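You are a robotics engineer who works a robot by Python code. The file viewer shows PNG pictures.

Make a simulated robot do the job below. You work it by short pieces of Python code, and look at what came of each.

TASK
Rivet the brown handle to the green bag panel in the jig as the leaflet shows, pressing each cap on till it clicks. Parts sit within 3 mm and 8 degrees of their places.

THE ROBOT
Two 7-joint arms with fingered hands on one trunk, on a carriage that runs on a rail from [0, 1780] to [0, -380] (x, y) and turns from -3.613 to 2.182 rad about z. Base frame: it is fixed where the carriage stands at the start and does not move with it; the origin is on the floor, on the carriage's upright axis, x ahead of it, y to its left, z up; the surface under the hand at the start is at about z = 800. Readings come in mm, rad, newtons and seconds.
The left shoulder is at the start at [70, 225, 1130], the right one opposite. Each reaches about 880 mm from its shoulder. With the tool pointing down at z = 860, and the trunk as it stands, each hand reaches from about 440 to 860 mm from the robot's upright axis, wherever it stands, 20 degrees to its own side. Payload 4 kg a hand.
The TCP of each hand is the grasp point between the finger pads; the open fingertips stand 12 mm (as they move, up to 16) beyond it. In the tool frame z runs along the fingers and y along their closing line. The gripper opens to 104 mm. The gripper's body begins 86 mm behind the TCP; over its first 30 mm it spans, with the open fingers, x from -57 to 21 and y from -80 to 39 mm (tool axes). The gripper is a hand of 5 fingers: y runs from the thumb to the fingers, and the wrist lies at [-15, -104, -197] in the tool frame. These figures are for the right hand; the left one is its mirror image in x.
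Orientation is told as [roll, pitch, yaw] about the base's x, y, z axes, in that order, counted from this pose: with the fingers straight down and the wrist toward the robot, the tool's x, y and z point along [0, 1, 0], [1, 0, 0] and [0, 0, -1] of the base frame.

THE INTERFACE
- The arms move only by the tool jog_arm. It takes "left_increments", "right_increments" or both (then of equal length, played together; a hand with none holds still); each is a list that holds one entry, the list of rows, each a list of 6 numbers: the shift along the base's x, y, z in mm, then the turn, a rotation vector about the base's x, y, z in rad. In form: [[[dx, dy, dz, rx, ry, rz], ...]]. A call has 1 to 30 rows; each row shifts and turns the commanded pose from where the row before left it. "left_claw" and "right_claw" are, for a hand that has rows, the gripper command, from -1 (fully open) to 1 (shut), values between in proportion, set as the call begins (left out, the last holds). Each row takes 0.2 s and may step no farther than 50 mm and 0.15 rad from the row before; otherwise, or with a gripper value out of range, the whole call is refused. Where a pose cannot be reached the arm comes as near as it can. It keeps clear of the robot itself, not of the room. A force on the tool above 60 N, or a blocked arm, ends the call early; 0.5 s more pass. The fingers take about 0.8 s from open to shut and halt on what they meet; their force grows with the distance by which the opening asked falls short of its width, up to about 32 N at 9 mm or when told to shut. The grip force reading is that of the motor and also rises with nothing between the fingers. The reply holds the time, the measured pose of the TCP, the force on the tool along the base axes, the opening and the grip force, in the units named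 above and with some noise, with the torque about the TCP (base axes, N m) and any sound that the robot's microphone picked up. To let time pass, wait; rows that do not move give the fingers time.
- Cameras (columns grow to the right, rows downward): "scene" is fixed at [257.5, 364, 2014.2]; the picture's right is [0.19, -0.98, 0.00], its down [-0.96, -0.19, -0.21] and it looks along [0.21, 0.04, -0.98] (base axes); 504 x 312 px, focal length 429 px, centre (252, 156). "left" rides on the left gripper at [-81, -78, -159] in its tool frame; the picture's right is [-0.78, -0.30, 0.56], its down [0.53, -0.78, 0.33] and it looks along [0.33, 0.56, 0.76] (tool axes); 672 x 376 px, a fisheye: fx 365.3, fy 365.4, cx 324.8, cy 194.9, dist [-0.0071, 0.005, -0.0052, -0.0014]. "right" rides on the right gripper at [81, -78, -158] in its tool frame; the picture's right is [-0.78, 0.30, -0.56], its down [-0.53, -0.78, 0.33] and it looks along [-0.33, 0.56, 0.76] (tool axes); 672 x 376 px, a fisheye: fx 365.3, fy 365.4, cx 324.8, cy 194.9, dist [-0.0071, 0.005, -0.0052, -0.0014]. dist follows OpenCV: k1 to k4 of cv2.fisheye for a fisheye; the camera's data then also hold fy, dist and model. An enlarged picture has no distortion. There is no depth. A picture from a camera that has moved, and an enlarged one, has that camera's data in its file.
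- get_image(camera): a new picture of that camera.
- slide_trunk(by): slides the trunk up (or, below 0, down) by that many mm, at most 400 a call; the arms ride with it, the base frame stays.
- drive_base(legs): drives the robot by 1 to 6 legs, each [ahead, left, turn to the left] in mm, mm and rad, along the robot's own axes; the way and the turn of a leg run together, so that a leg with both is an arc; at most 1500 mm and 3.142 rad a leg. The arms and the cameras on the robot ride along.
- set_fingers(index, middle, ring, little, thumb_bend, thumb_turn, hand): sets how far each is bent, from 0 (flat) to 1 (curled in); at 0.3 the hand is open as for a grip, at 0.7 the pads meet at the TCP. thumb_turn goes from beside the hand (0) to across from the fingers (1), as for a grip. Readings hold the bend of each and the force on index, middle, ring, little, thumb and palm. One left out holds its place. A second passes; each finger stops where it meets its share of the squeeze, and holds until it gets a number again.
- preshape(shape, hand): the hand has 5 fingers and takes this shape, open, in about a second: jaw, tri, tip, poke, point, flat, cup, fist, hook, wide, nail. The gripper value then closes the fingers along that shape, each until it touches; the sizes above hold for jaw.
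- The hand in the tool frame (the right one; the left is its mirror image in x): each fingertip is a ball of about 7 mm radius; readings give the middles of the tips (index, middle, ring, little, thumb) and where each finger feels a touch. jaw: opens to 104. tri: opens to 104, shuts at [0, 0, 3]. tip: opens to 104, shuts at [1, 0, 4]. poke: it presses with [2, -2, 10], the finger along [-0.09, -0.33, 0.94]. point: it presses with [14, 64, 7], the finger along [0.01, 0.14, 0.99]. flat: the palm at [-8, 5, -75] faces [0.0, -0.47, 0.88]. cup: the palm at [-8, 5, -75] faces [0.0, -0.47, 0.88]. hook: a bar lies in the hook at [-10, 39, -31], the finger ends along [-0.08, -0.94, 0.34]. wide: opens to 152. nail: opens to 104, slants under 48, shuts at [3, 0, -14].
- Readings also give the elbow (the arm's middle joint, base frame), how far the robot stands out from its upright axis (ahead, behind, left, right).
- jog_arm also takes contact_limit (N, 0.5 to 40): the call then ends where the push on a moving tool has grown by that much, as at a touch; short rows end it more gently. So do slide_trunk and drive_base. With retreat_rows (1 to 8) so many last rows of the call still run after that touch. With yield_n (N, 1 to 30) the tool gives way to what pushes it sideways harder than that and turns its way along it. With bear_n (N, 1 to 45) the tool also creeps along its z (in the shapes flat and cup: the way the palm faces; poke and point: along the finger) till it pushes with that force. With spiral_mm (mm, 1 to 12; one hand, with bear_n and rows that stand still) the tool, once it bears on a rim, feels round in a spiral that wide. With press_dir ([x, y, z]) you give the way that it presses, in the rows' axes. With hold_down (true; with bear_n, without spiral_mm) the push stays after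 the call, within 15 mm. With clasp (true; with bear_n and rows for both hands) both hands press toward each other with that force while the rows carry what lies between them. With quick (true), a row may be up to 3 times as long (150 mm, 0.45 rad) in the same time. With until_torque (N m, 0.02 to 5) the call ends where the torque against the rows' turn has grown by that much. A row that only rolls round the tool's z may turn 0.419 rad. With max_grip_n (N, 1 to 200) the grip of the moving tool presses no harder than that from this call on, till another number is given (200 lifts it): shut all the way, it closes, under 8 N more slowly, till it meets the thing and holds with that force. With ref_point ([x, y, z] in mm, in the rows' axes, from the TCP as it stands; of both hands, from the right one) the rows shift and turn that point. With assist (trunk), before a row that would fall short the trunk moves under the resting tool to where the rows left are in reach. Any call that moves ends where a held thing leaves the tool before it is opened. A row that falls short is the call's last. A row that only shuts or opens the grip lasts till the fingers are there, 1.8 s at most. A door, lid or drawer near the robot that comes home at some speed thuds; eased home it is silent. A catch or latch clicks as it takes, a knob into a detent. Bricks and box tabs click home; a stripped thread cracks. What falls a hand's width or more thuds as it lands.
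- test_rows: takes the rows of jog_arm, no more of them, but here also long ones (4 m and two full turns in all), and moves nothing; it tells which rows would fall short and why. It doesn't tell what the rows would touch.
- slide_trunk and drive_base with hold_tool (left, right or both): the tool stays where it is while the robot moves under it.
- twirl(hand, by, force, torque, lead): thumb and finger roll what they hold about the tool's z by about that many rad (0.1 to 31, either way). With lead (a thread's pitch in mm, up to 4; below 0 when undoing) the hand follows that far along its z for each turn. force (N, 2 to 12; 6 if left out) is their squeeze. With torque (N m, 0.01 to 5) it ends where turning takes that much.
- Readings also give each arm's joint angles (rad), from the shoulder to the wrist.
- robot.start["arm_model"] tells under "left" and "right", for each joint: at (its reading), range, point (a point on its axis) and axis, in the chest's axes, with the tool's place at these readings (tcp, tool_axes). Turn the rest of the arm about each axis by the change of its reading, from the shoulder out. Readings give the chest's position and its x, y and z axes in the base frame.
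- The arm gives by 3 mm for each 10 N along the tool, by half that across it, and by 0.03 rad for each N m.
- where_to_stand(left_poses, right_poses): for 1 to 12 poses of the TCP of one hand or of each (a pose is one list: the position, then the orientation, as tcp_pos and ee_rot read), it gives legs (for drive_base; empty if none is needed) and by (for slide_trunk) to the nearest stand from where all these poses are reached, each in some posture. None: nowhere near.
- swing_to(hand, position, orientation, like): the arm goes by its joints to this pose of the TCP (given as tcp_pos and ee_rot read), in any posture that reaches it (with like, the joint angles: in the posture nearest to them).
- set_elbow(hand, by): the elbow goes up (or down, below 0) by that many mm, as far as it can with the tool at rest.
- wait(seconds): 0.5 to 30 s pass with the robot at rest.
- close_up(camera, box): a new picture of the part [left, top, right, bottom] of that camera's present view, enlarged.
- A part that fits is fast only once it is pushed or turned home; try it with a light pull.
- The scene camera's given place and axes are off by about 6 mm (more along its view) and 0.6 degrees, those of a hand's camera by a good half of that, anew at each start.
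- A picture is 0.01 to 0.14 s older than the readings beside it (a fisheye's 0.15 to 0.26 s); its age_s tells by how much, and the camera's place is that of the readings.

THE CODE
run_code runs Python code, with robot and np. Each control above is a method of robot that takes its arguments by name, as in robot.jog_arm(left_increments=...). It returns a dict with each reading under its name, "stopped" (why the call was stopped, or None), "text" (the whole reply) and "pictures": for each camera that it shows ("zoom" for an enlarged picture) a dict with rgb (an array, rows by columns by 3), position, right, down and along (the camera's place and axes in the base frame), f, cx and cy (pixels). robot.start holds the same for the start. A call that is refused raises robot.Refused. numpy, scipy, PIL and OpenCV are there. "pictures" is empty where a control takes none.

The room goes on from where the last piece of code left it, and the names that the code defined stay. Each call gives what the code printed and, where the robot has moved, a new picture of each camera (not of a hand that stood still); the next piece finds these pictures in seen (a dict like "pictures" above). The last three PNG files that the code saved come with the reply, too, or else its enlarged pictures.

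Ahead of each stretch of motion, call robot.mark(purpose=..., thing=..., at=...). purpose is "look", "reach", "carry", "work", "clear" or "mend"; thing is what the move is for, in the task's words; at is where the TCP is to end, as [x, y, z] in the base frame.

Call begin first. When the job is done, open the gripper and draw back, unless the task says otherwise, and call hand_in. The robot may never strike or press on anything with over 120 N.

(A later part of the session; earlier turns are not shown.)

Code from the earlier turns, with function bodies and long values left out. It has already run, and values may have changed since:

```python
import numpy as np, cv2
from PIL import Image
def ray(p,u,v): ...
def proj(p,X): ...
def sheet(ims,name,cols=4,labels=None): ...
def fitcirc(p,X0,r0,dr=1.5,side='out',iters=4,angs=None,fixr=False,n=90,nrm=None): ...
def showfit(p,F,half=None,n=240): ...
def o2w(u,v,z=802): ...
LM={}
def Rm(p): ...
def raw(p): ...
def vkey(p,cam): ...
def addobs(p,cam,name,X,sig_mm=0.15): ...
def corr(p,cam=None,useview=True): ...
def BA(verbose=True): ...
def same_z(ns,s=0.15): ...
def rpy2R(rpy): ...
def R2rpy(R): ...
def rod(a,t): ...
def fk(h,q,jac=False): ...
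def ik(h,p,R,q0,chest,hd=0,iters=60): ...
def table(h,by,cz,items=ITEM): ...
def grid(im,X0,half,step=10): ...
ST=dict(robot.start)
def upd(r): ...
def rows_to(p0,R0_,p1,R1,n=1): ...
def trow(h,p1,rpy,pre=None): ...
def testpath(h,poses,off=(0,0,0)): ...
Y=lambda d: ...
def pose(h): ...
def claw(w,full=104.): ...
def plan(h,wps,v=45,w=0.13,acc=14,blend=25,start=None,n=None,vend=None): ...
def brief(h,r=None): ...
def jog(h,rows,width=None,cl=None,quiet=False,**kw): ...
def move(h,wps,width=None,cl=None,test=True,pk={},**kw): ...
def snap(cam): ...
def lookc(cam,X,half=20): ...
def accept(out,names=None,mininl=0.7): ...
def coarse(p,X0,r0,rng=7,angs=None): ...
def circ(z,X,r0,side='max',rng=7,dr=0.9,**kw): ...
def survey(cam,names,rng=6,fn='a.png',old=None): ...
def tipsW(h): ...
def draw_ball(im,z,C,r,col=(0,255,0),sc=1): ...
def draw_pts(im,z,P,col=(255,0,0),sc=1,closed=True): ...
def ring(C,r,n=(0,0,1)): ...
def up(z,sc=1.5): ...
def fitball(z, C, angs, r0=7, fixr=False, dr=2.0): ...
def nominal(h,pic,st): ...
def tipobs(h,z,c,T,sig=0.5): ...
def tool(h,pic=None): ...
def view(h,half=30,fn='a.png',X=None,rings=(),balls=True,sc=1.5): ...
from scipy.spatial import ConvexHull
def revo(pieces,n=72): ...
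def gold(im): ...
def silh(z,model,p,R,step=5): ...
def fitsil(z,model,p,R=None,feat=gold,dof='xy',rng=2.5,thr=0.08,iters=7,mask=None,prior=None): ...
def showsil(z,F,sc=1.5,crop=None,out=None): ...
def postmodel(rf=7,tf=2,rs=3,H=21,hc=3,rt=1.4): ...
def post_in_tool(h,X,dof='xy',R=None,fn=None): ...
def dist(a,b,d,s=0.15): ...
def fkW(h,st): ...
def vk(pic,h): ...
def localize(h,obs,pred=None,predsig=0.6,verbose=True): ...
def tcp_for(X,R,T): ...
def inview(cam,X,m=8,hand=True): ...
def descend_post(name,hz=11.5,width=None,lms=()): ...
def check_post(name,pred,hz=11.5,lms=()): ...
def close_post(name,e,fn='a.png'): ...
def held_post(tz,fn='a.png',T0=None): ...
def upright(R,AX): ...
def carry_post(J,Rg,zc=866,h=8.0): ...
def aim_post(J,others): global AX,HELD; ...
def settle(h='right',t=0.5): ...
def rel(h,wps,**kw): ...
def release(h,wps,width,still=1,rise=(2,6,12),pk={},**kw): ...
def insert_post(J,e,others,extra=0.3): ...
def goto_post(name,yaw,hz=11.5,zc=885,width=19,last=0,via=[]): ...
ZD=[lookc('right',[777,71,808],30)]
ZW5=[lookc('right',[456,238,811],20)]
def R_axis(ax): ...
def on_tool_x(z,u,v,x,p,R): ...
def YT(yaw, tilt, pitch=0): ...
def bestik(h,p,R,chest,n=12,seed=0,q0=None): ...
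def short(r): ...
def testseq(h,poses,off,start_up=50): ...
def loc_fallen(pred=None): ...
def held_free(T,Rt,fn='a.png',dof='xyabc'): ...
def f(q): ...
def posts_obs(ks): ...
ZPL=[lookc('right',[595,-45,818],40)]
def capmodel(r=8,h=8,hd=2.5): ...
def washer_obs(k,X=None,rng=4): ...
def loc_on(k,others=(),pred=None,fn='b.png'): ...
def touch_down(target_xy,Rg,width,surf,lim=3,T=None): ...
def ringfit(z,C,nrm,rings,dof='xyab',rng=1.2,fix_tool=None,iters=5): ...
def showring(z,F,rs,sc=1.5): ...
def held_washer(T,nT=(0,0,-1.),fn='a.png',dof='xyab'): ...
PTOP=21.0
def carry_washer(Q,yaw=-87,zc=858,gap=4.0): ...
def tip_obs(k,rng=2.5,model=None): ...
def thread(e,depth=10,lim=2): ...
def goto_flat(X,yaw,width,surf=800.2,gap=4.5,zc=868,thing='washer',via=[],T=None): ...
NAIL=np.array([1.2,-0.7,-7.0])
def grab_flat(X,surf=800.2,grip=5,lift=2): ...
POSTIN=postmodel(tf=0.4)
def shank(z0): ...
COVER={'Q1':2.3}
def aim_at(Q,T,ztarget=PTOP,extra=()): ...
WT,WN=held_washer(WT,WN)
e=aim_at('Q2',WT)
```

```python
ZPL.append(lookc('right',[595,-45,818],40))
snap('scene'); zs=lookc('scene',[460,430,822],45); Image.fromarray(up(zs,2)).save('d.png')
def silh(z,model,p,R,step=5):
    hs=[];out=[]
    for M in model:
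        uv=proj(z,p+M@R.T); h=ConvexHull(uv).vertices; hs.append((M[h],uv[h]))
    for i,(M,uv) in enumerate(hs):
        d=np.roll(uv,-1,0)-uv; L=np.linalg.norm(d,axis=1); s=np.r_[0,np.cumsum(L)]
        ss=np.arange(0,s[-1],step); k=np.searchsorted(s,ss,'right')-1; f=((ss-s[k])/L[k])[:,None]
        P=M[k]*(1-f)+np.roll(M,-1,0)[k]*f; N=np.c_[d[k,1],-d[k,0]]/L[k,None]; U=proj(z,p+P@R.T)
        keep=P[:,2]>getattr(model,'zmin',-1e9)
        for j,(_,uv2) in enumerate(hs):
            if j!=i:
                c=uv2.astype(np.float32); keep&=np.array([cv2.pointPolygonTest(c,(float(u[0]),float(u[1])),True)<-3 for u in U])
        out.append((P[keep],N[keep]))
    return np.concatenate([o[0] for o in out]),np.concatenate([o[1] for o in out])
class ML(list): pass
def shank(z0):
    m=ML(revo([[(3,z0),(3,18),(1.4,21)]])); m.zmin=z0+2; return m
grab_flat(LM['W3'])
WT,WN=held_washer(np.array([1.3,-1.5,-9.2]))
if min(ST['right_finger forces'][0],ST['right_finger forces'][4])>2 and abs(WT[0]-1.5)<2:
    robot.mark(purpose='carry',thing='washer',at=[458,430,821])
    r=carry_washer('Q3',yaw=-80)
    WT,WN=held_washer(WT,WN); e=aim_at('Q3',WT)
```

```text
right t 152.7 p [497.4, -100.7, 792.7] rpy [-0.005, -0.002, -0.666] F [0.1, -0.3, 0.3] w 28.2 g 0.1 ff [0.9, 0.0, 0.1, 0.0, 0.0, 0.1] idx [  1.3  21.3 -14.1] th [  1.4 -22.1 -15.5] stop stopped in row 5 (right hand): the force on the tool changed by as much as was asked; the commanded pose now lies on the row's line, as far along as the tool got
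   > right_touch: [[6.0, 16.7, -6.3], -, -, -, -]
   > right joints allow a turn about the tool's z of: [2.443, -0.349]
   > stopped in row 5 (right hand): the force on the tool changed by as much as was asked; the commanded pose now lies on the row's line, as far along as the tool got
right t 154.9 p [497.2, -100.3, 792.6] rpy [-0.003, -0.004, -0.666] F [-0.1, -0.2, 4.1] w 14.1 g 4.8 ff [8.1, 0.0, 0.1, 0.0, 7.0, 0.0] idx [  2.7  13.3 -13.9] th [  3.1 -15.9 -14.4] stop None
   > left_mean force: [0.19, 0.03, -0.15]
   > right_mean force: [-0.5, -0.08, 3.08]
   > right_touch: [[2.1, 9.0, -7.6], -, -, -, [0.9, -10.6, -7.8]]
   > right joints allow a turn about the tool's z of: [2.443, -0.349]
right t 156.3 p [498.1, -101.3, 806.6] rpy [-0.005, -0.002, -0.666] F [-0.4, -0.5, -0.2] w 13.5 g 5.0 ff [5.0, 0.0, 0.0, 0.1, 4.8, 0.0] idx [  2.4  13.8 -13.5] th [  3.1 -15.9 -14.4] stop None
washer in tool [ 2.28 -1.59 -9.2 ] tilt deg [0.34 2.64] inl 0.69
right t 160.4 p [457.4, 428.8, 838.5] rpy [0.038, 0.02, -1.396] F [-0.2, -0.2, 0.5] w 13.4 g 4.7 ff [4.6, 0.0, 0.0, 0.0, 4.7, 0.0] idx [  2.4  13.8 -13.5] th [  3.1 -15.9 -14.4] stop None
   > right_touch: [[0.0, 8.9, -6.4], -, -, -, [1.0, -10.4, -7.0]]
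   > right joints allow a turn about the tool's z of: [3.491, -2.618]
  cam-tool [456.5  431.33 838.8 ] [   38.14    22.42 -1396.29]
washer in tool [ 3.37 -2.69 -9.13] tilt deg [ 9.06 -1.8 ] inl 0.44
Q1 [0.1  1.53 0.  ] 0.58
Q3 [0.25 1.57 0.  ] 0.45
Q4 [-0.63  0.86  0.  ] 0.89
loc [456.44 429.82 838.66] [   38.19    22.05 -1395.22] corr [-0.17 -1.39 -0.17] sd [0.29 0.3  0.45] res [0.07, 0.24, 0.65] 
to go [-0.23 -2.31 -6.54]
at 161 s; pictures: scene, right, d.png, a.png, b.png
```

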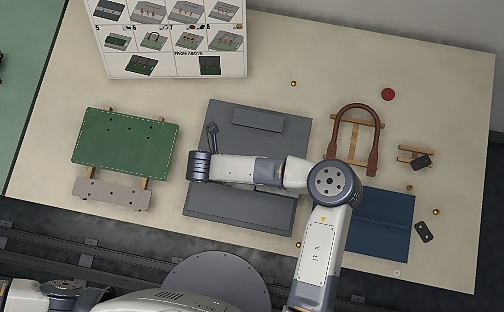

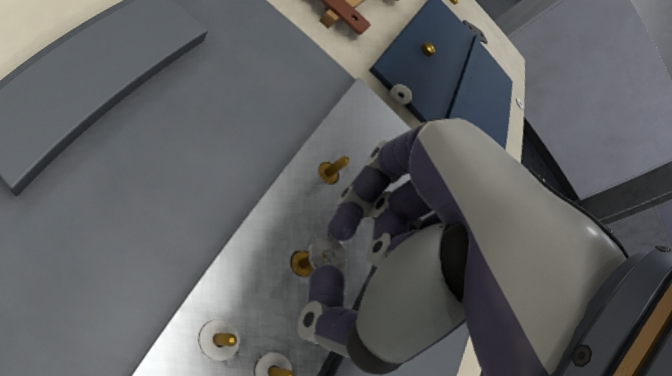

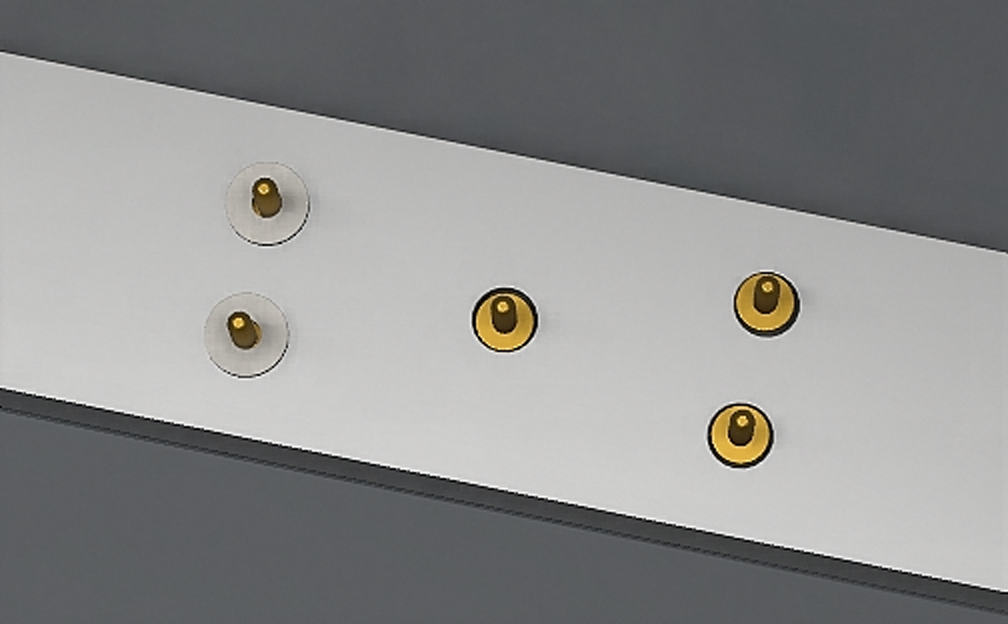

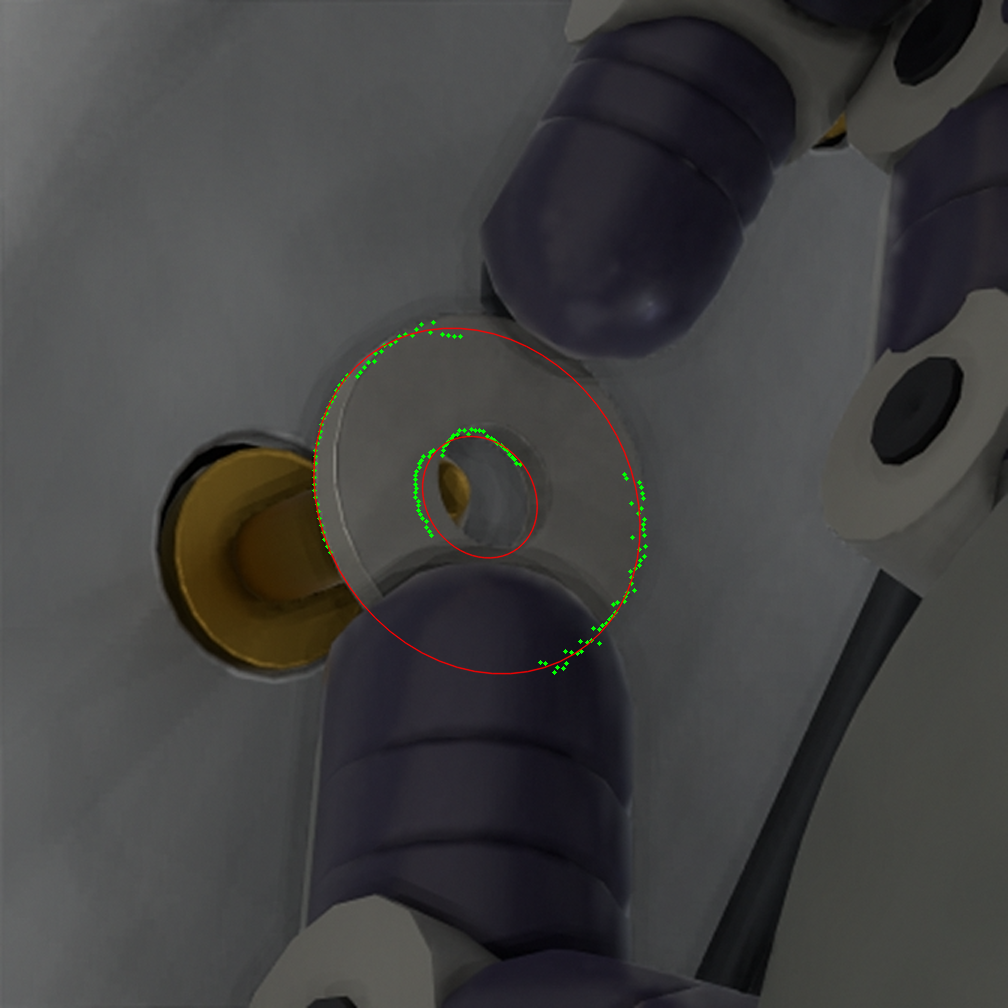

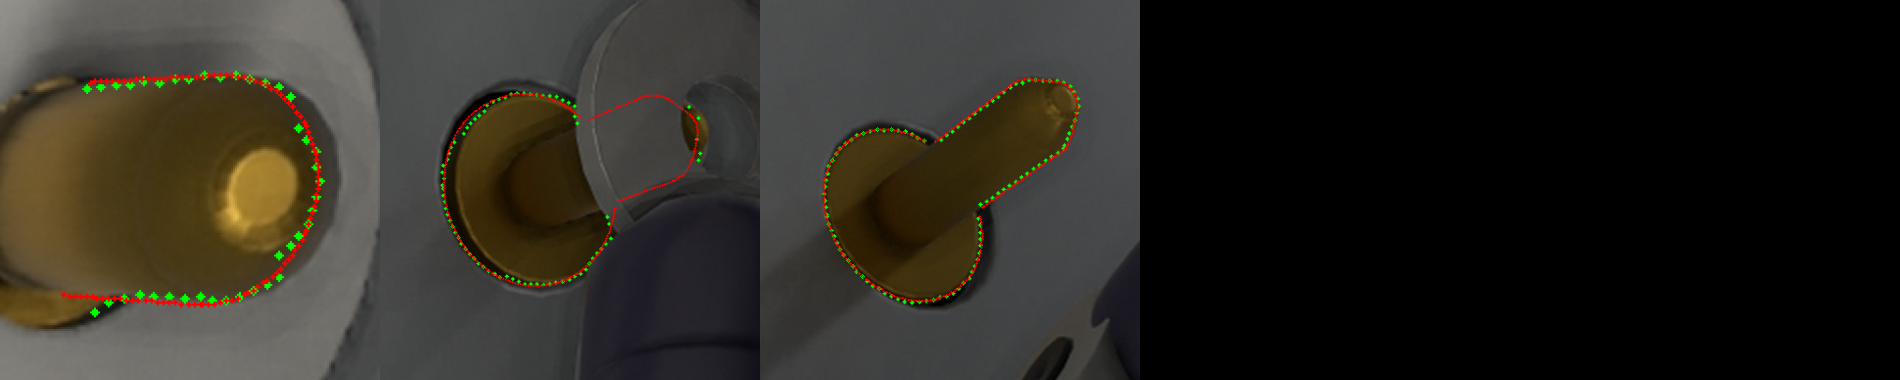

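```python
def gold2(im):
    im=im.astype(np.float32); return (im[...,0]-im[...,2])/(im[...,0]+im[...,2]+45)*1.3
def tip_obs(k,rng=2.5,model=None):
    zq=lookc('right',LM[k]+[0,0,12],20); F=fitsil(zq,model or POSTIN,LM[k],rng=rng,feat=gold2,thr=0.06); return zq,F
POSTIN=postmodel(tf=0.2)
def held_washer(T,nT=(0,0,-1.),fn='a.png',dof='xy'):
    p,R=tool('right'); z=lookc('right',p+R@T,20)
    a0=np.degrees(np.arctan2(R[1,0],R[0,0]))
    F=ringfit(z,p+R@T,R@np.array(nT),[(9.95,(a0-65,a0+45),'in'),(9.95,(a0+130,a0+215),'max'),(3.5,(a0-120,a0+60),'max')],dof,rng=0.9)
    Image.fromarray(showring(z,F,[9.95,3.5])).save(fn)
    T2=(F['c']-p)@R; print('washer in tool',T2,'tilt deg',np.degrees(F['n'][:2]),'inl',round(F['inl'],2)); return T2,F['n']@R
WT,WN=held_washer(np.array([2.2,-1.7,-9.2])); e=aim_at('Q3',WT)
```

```text
washer in tool [ 2.91 -2.06 -9.17] tilt deg [-1.93 -1.63] inl 0.41
Q1 [0.05 0.09 0.  ] 0.62
Q3 [-0.25 -0.31  0.  ] 0.6
Q4 [-0.64 -0.42  0.  ] 0.98
loc [456.65 429.96 838.46] [   38.45    21.93 -1395.2 ] corr [-0.   -1.23 -0.36] sd [0.29 0.3  0.45] res [0.39, 0.08, 0.37] 
to go [-0.09 -1.75 -6.33]
at 161 s; pictures: a.png, b.png
```

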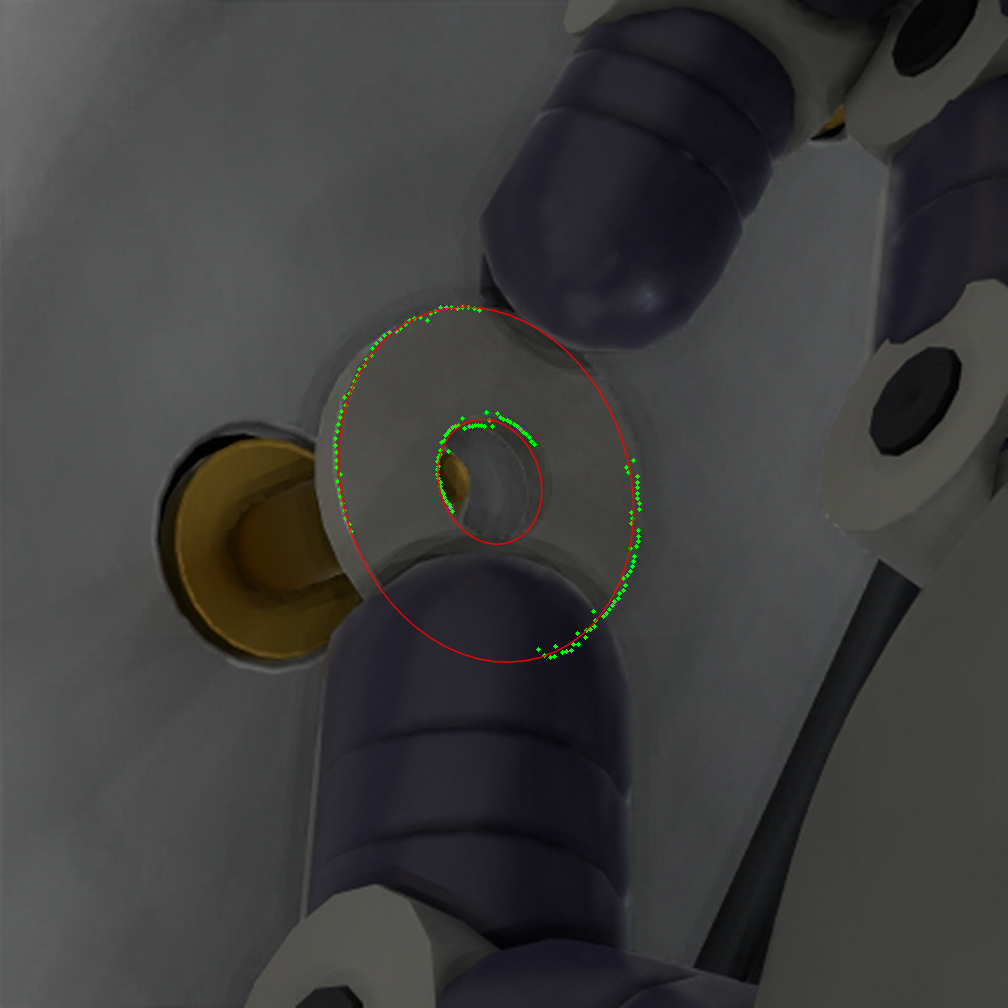

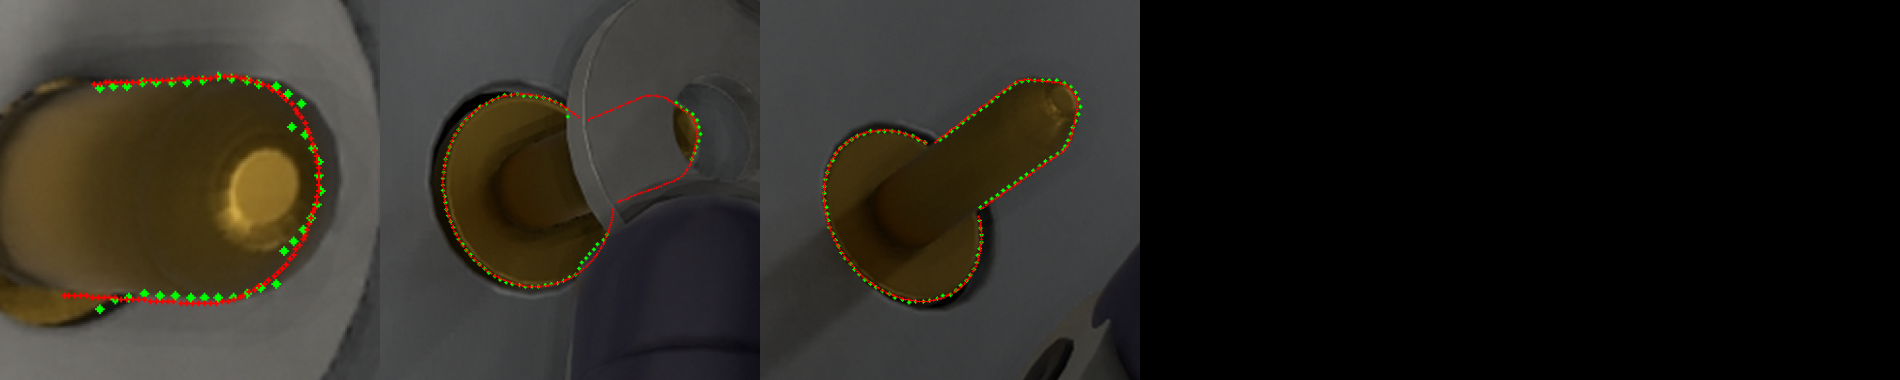

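```python
z=thread(np.array([0.05,-1.6,e[2]]),depth=12); Image.open('a.png').save('c.png')
if ST['stopped'] is None:
    COVER['Q3']=2.3
    r=goto_flat(LM['W4'],-85,28)
    p,R=loc_on('W4'); print('washer in tool',(LM['W4']-p)@R)
```

```text
right t 163.0 p [457.1, 427.2, 820.3] rpy [0.038, 0.022, -1.396] F [-0.2, 0.8, 0.6] w 13.2 g 4.8 ff [5.3, 0.1, 0.0, 0.1, 5.3, 0.0] idx [  2.4  13.8 -13.5] th [  1.  -16.2 -15.9] stop None
   > right_touch: [[0.2, 9.0, -7.2], -, -, -, [0.1, -11.7, -8.5]]
   > right joints allow a turn about the tool's z of: [3.491, -2.618]
right t 168.6 p [274.6, -26.3, 799.3] rpy [0.003, 0.003, -1.481] F [0.9, 1.0, -0.1] w 28.6 g 0.0 ff [0.0, 0.0, 0.0, 0.0, 0.0, 0.0] idx [  2.   22.3 -14.3] th [  1.8 -22.2 -15. ] stop None
   > right joints allow a turn about the tool's z of: [4.538, -3.142]
  cam-tool [273.6  -26.62 799.02] [    6.15     3.63 -1479.47]
W4 [-0.28  0.27  0.  ] 9.97 0.94
loc [274.06 -26.65 799.45] [    4.34     2.74 -1480.65] corr [0.83 0.05 0.22] sd [0.37 0.4  0.62] res [0.01] 
washer in tool [ 0.52 -0.27 -3.04]
at 169 s; pictures: scene, right, a.png, c.png, b.png
```

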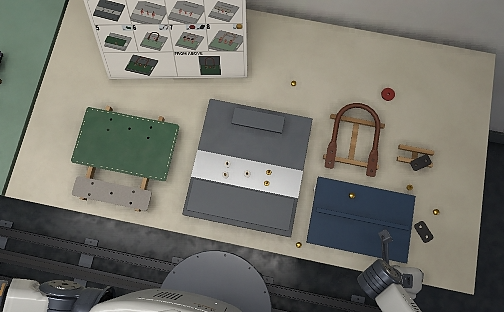

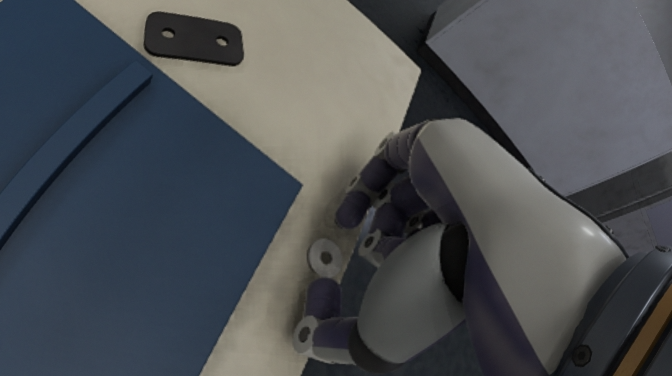

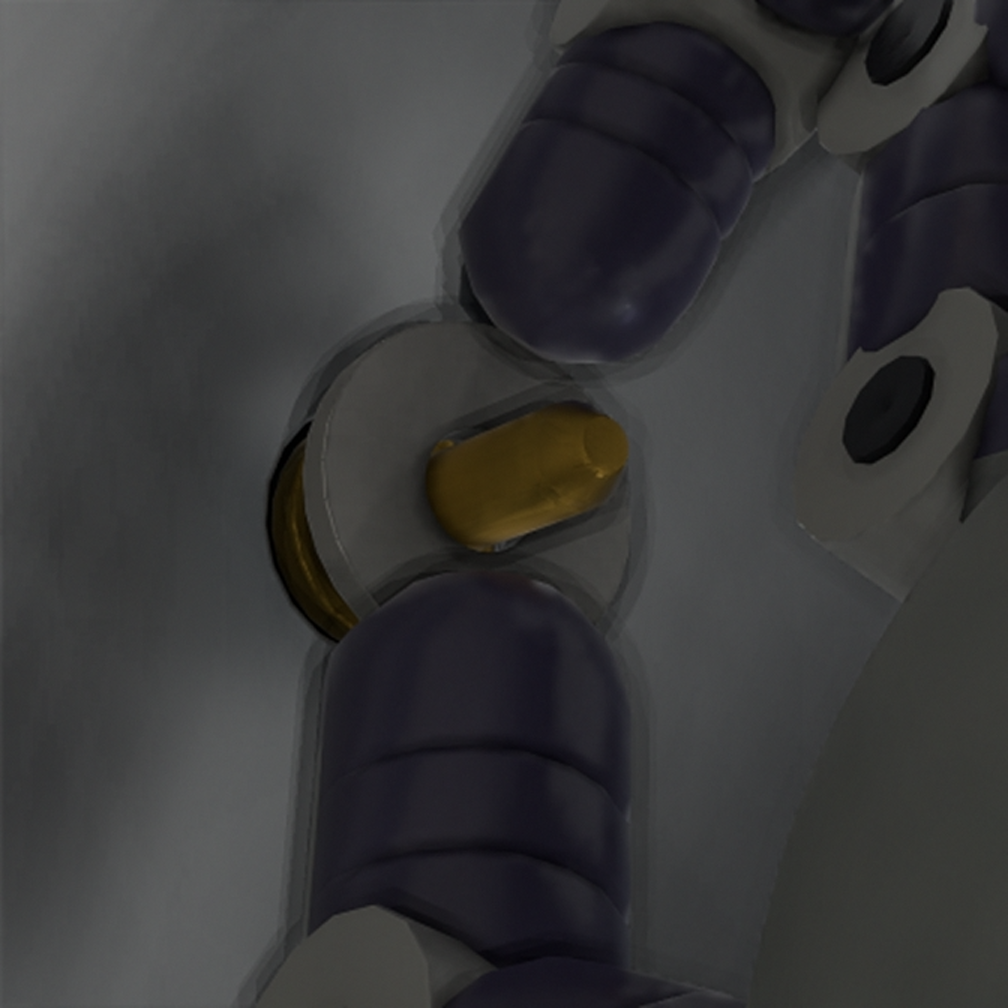

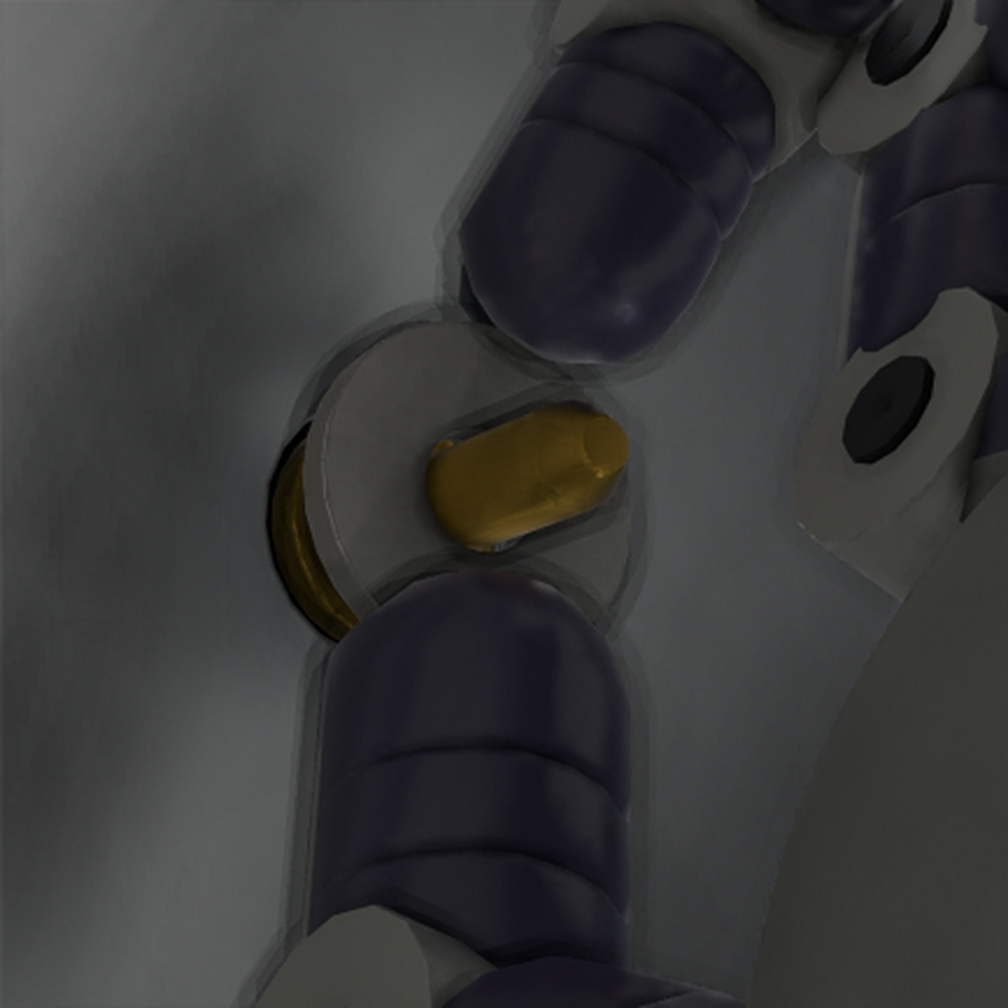

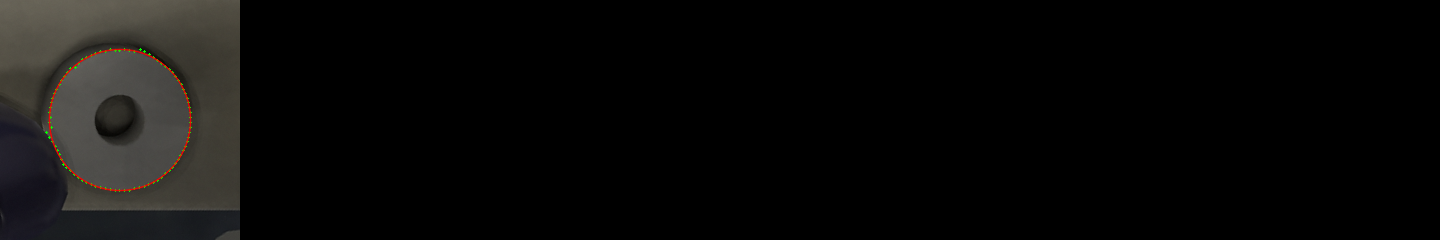

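```python
ZP2=[lookc('right',[402,-85,803],35)]
NAIL=np.array([0.7,-0.7,-7.0])
grab_flat(LM['W4'])
WT,WN=held_washer(np.array([1.0,-1.6,-9.2]))
if min(ST['right_finger forces'][0],ST['right_finger forces'][4])>2 and abs(WT[0]-1.2)<2:
    robot.mark(purpose='carry',thing='washer',at=[474,370,821])
    r=carry_washer('Q4',yaw=-87)
    WT,WN=held_washer(WT+[0.3,-0.1,0],WN); e=aim_at('Q4',WT,extra=['H2','H4'])
```

```text
right t 170.8 p [272.3, -29.5, 793.5] rpy [0.003, 0.003, -1.481] F [0.9, 0.2, 1.1] w 28.0 g 0.0 ff [1.2, 0.0, 0.0, 0.0, 0.0, 0.0] idx [  2.9  20.3 -13.8] th [  1.8 -22.2 -15. ] stop stopped in row 6 (right hand): the force on the tool changed by as much as was asked; the commanded pose now lies on the row's line, as far along as the tool got
   > right_touch: [[6.2, 17.0, -7.5], -, -, -, -]
   > right joints allow a turn about the tool's z of: [4.538, -3.142]
   > stopped in row 6 (right hand): the force on the tool changed by as much as was asked; the commanded pose now lies on the row's line, as far along as the tool got
right t 173.2 p [274.2, -28.2, 793.3] rpy [0.003, 0.003, -1.481] F [0.2, -0.1, 3.5] w 13.8 g 4.9 ff [7.2, 0.1, 0.0, 0.0, 6.3, 0.0] idx [  3.1  14.  -14. ] th [  3.1 -16.2 -14.6] stop None
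   > left_mean force: [-0.11, -0.14, 0.21]
   > right_mean force: [-0.14, -0.05, 3.24]
   > right_touch: [[2.0, 8.9, -9.0], -, -, -, [1.4, -11.0, -7.6]]
   > right joints allow a turn about the tool's z of: [4.538, -3.142]
right t 174.5 p [273.9, -28.5, 809.1] rpy [0.003, 0.003, -1.481] F [0.1, 0.1, -0.6] w 13.2 g 5.4 ff [5.7, 0.0, 0.0, 0.1, 5.6, 0.1] idx [  2.5  13.7 -12.9] th [  3.1 -16.6 -14.5] stop None
washer in tool [ 1.3  -1.44 -9.2 ] tilt deg [-0.18 -0.17] inl 0.73
right t 178.0 p [474.6, 368.1, 838.2] rpy [-0.007, -0.005, -1.52] F [-0.5, 0.0, -0.2] w 13.2 g 4.8 ff [5.7, 0.0, 0.0, 0.0, 5.4, 0.0] idx [  2.5  13.7 -12.9] th [  3.2 -15.5 -15.4] stop None
   > right_touch: [[1.0, 9.7, -8.3], -, -, -, [1.2, -10.5, -5.9]]
   > right joints allow a turn about the tool's z of: [3.491, -2.443]
  cam-tool [473.36 369.89 838.26] [   -5.87    -2.3  -1519.01]
washer in tool [ 1.84 -1.63 -9.2 ] tilt deg [0.33 0.15] inl 0.69
Q4 [-1.21  0.27  0.  ] 0.61
H2 [537.43 205.9  818.12] d [-0.84  0.24] r 3.85 inl 0.96
loc [474.39 369.47 837.97] [   -6.13    -3.08 -1519.81] corr [ 1.14 -0.36 -0.37] sd [0.33 0.29 0.42] res [0.05, 0.07] 
to go [-0.18 -0.07 -5.83]
at 178 s; pictures: scene, right, a.png, c.png, b.png
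```

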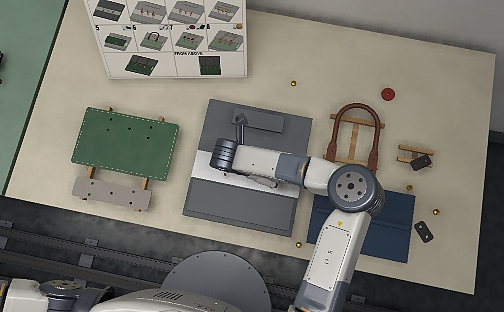

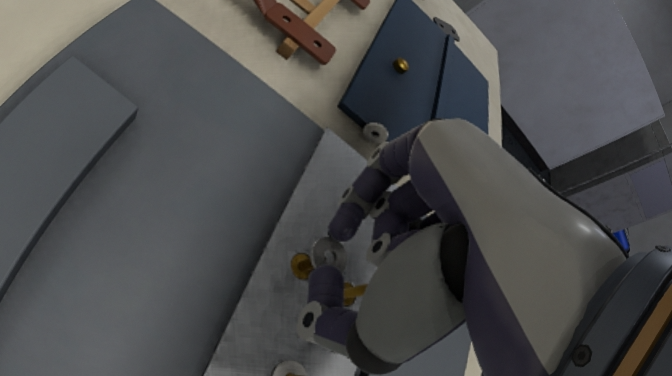

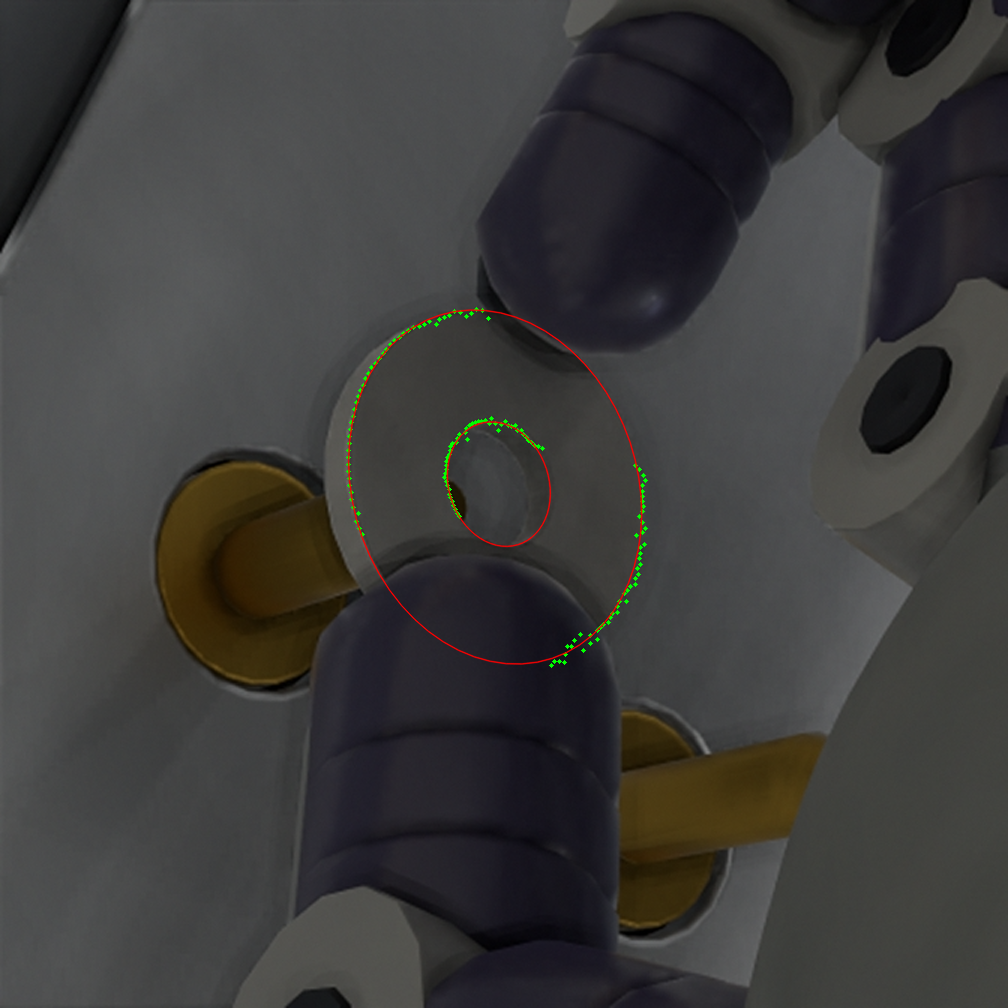

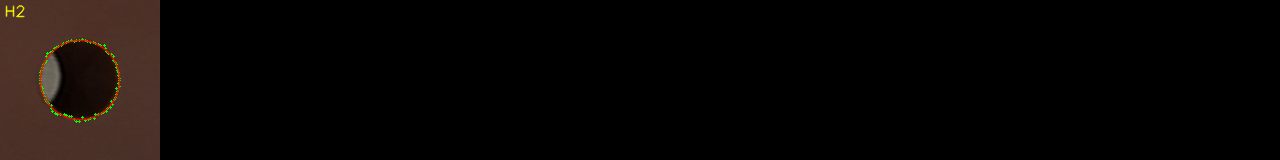

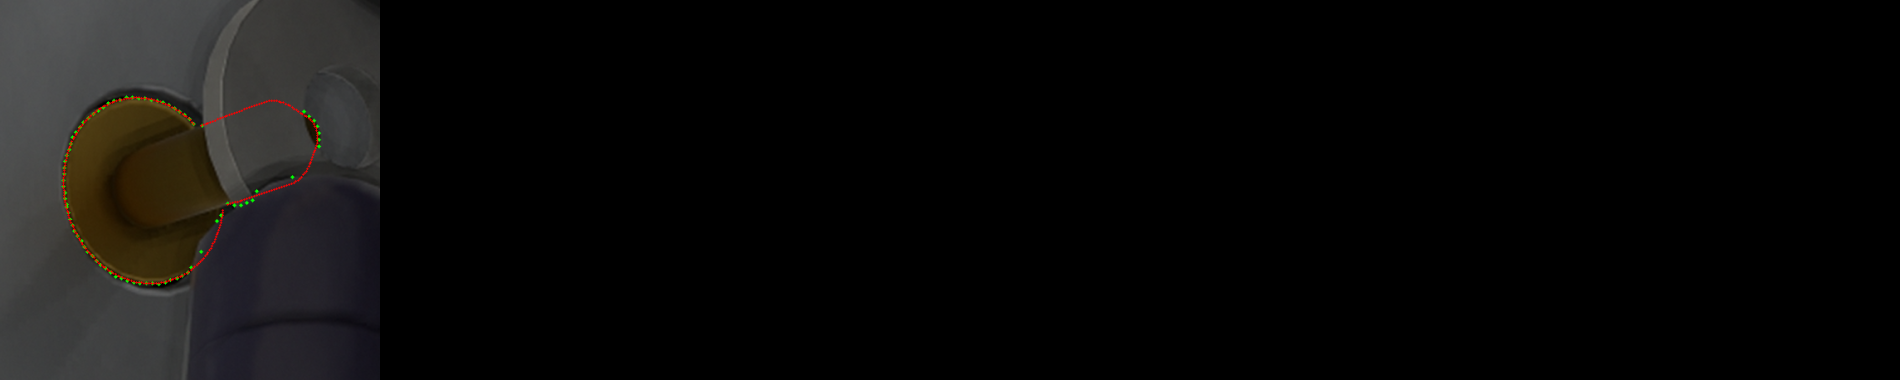

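```python
robot.mark(purpose='carry',thing='washer',at=[474.4,369.5,820])
z=thread(np.array([-0.1,-0.2,e[2]]),depth=12)
```

```text
right t 180.6 p [475.5, 368.9, 820.4] rpy [-0.007, -0.004, -1.52] F [0.4, 0.1, 0.5] w 13.2 g 4.9 ff [5.4, 0.0, 0.1, 0.0, 5.5, 0.1] idx [  2.5  13.7 -12.9] th [  3.2 -15.5 -15.4] stop None
   > right_touch: [[0.8, 9.0, -8.2], -, -, -, [1.0, -11.9, -6.3]]
   > right joints allow a turn about the tool's z of: [3.491, -2.443]
at 181 s; pictures: scene, right, a.png
```

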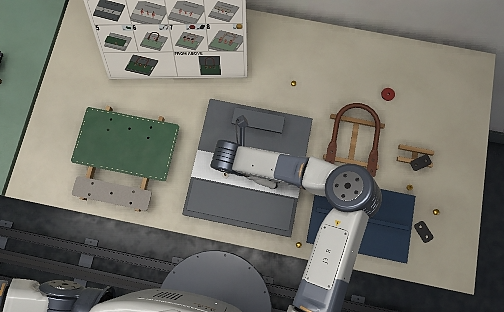

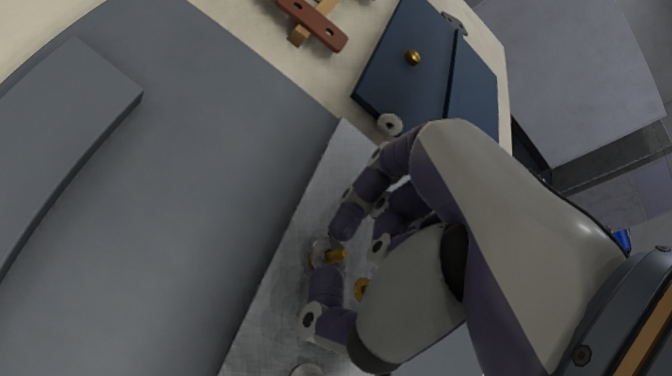

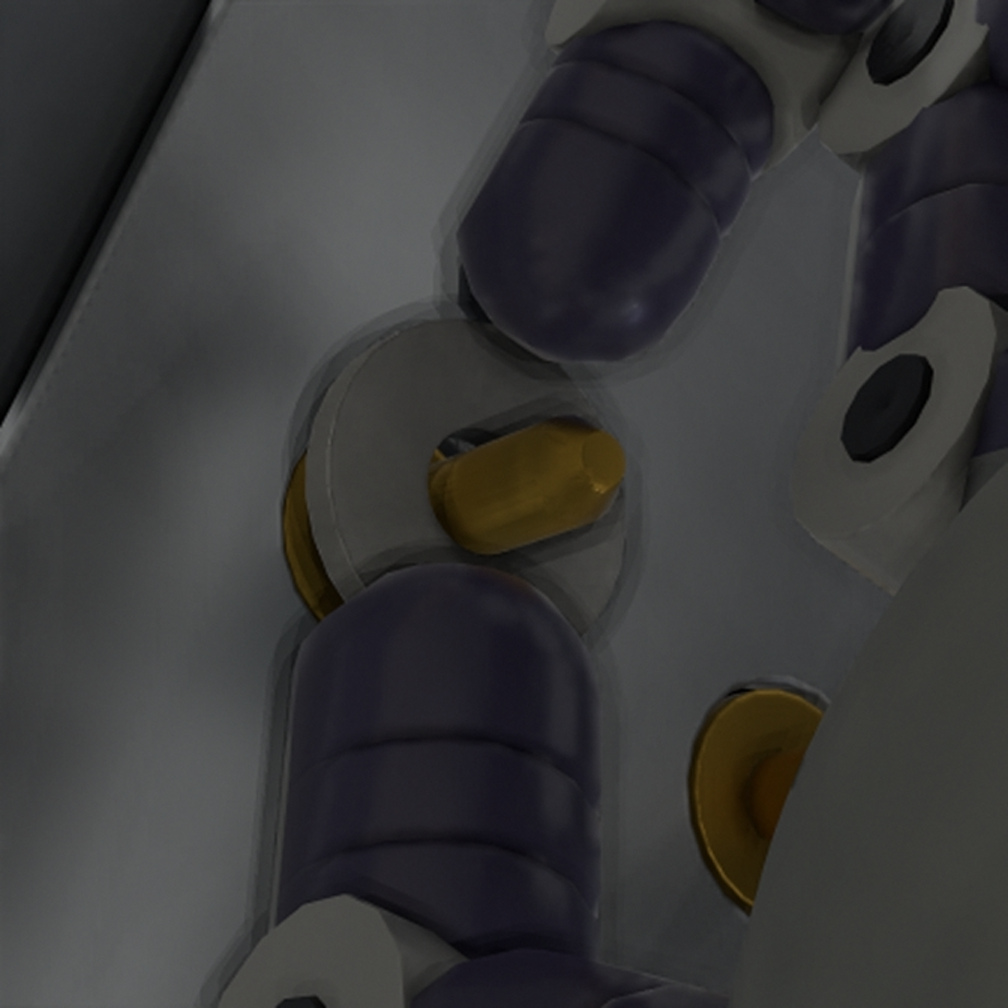

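```python
settle()
zw=lookc('right',[456,238,810],25); Image.fromarray(up(zw,1.5)).save('a.png')
zs=lookc('scene',[456,238,810],25); Image.fromarray(zs['rgb']).save('b.png'); print(zs['rgb'].shape, zw['position'])
```

```text
(312, 504, 3) [549.54 451.5  969.77]
at 181 s; pictures: scene, a.png, b.png
```

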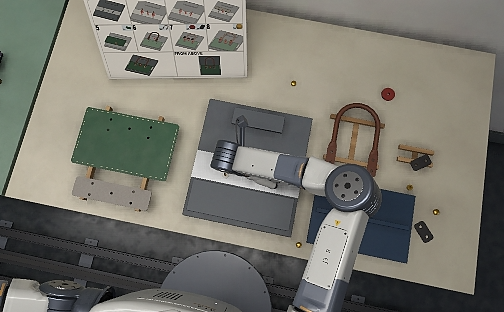

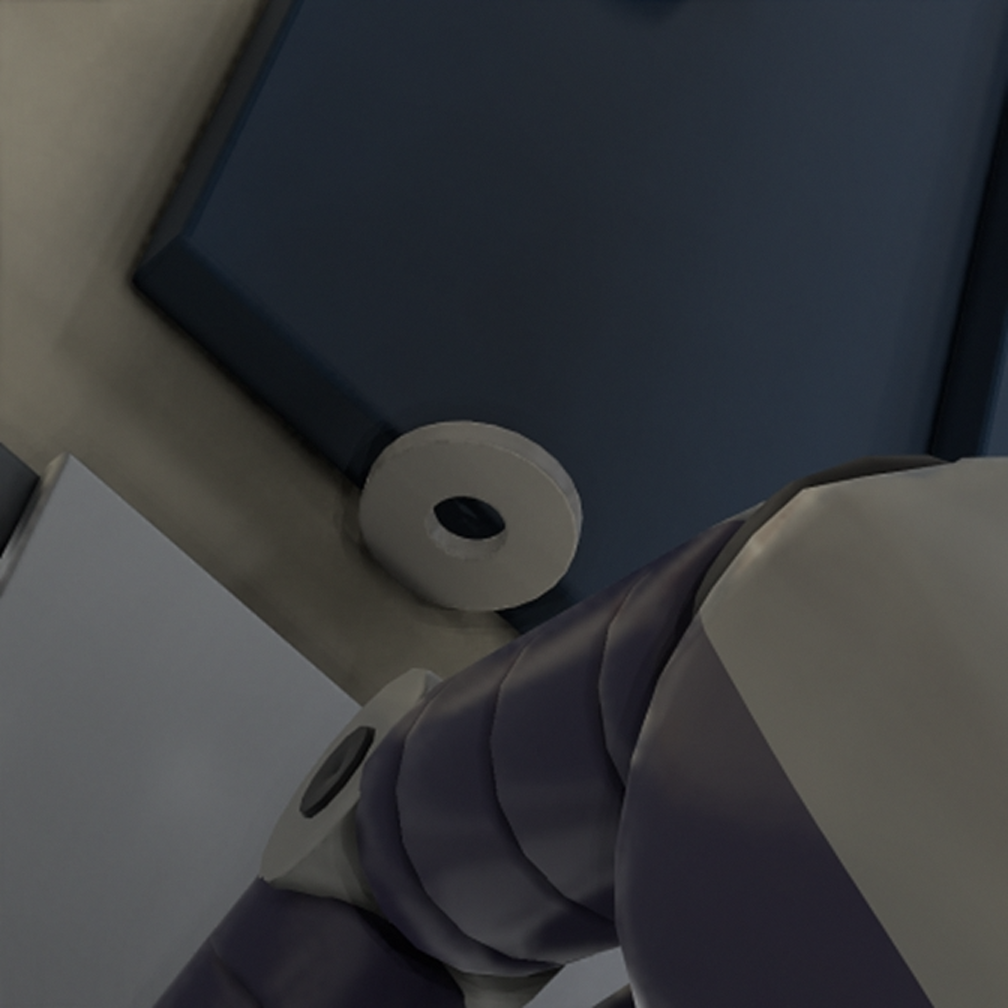

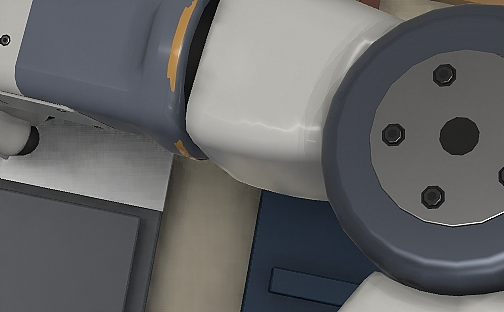

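```python
def plane_pts(z,uvs,sc=1.5):
    return np.array([ray(z,u/sc,v/sc)[1] for u,v in uvs])
Image.fromarray(up(ZW5[0],1.5)).save('b.png')
Image.fromarray(cv2.resize(zw['rgb'][260:430,225:400],None,fx=6,fy=6,interpolation=cv2.INTER_CUBIC)).save('a.png')
```

```text
at 181 s; pictures: b.png, a.png
```

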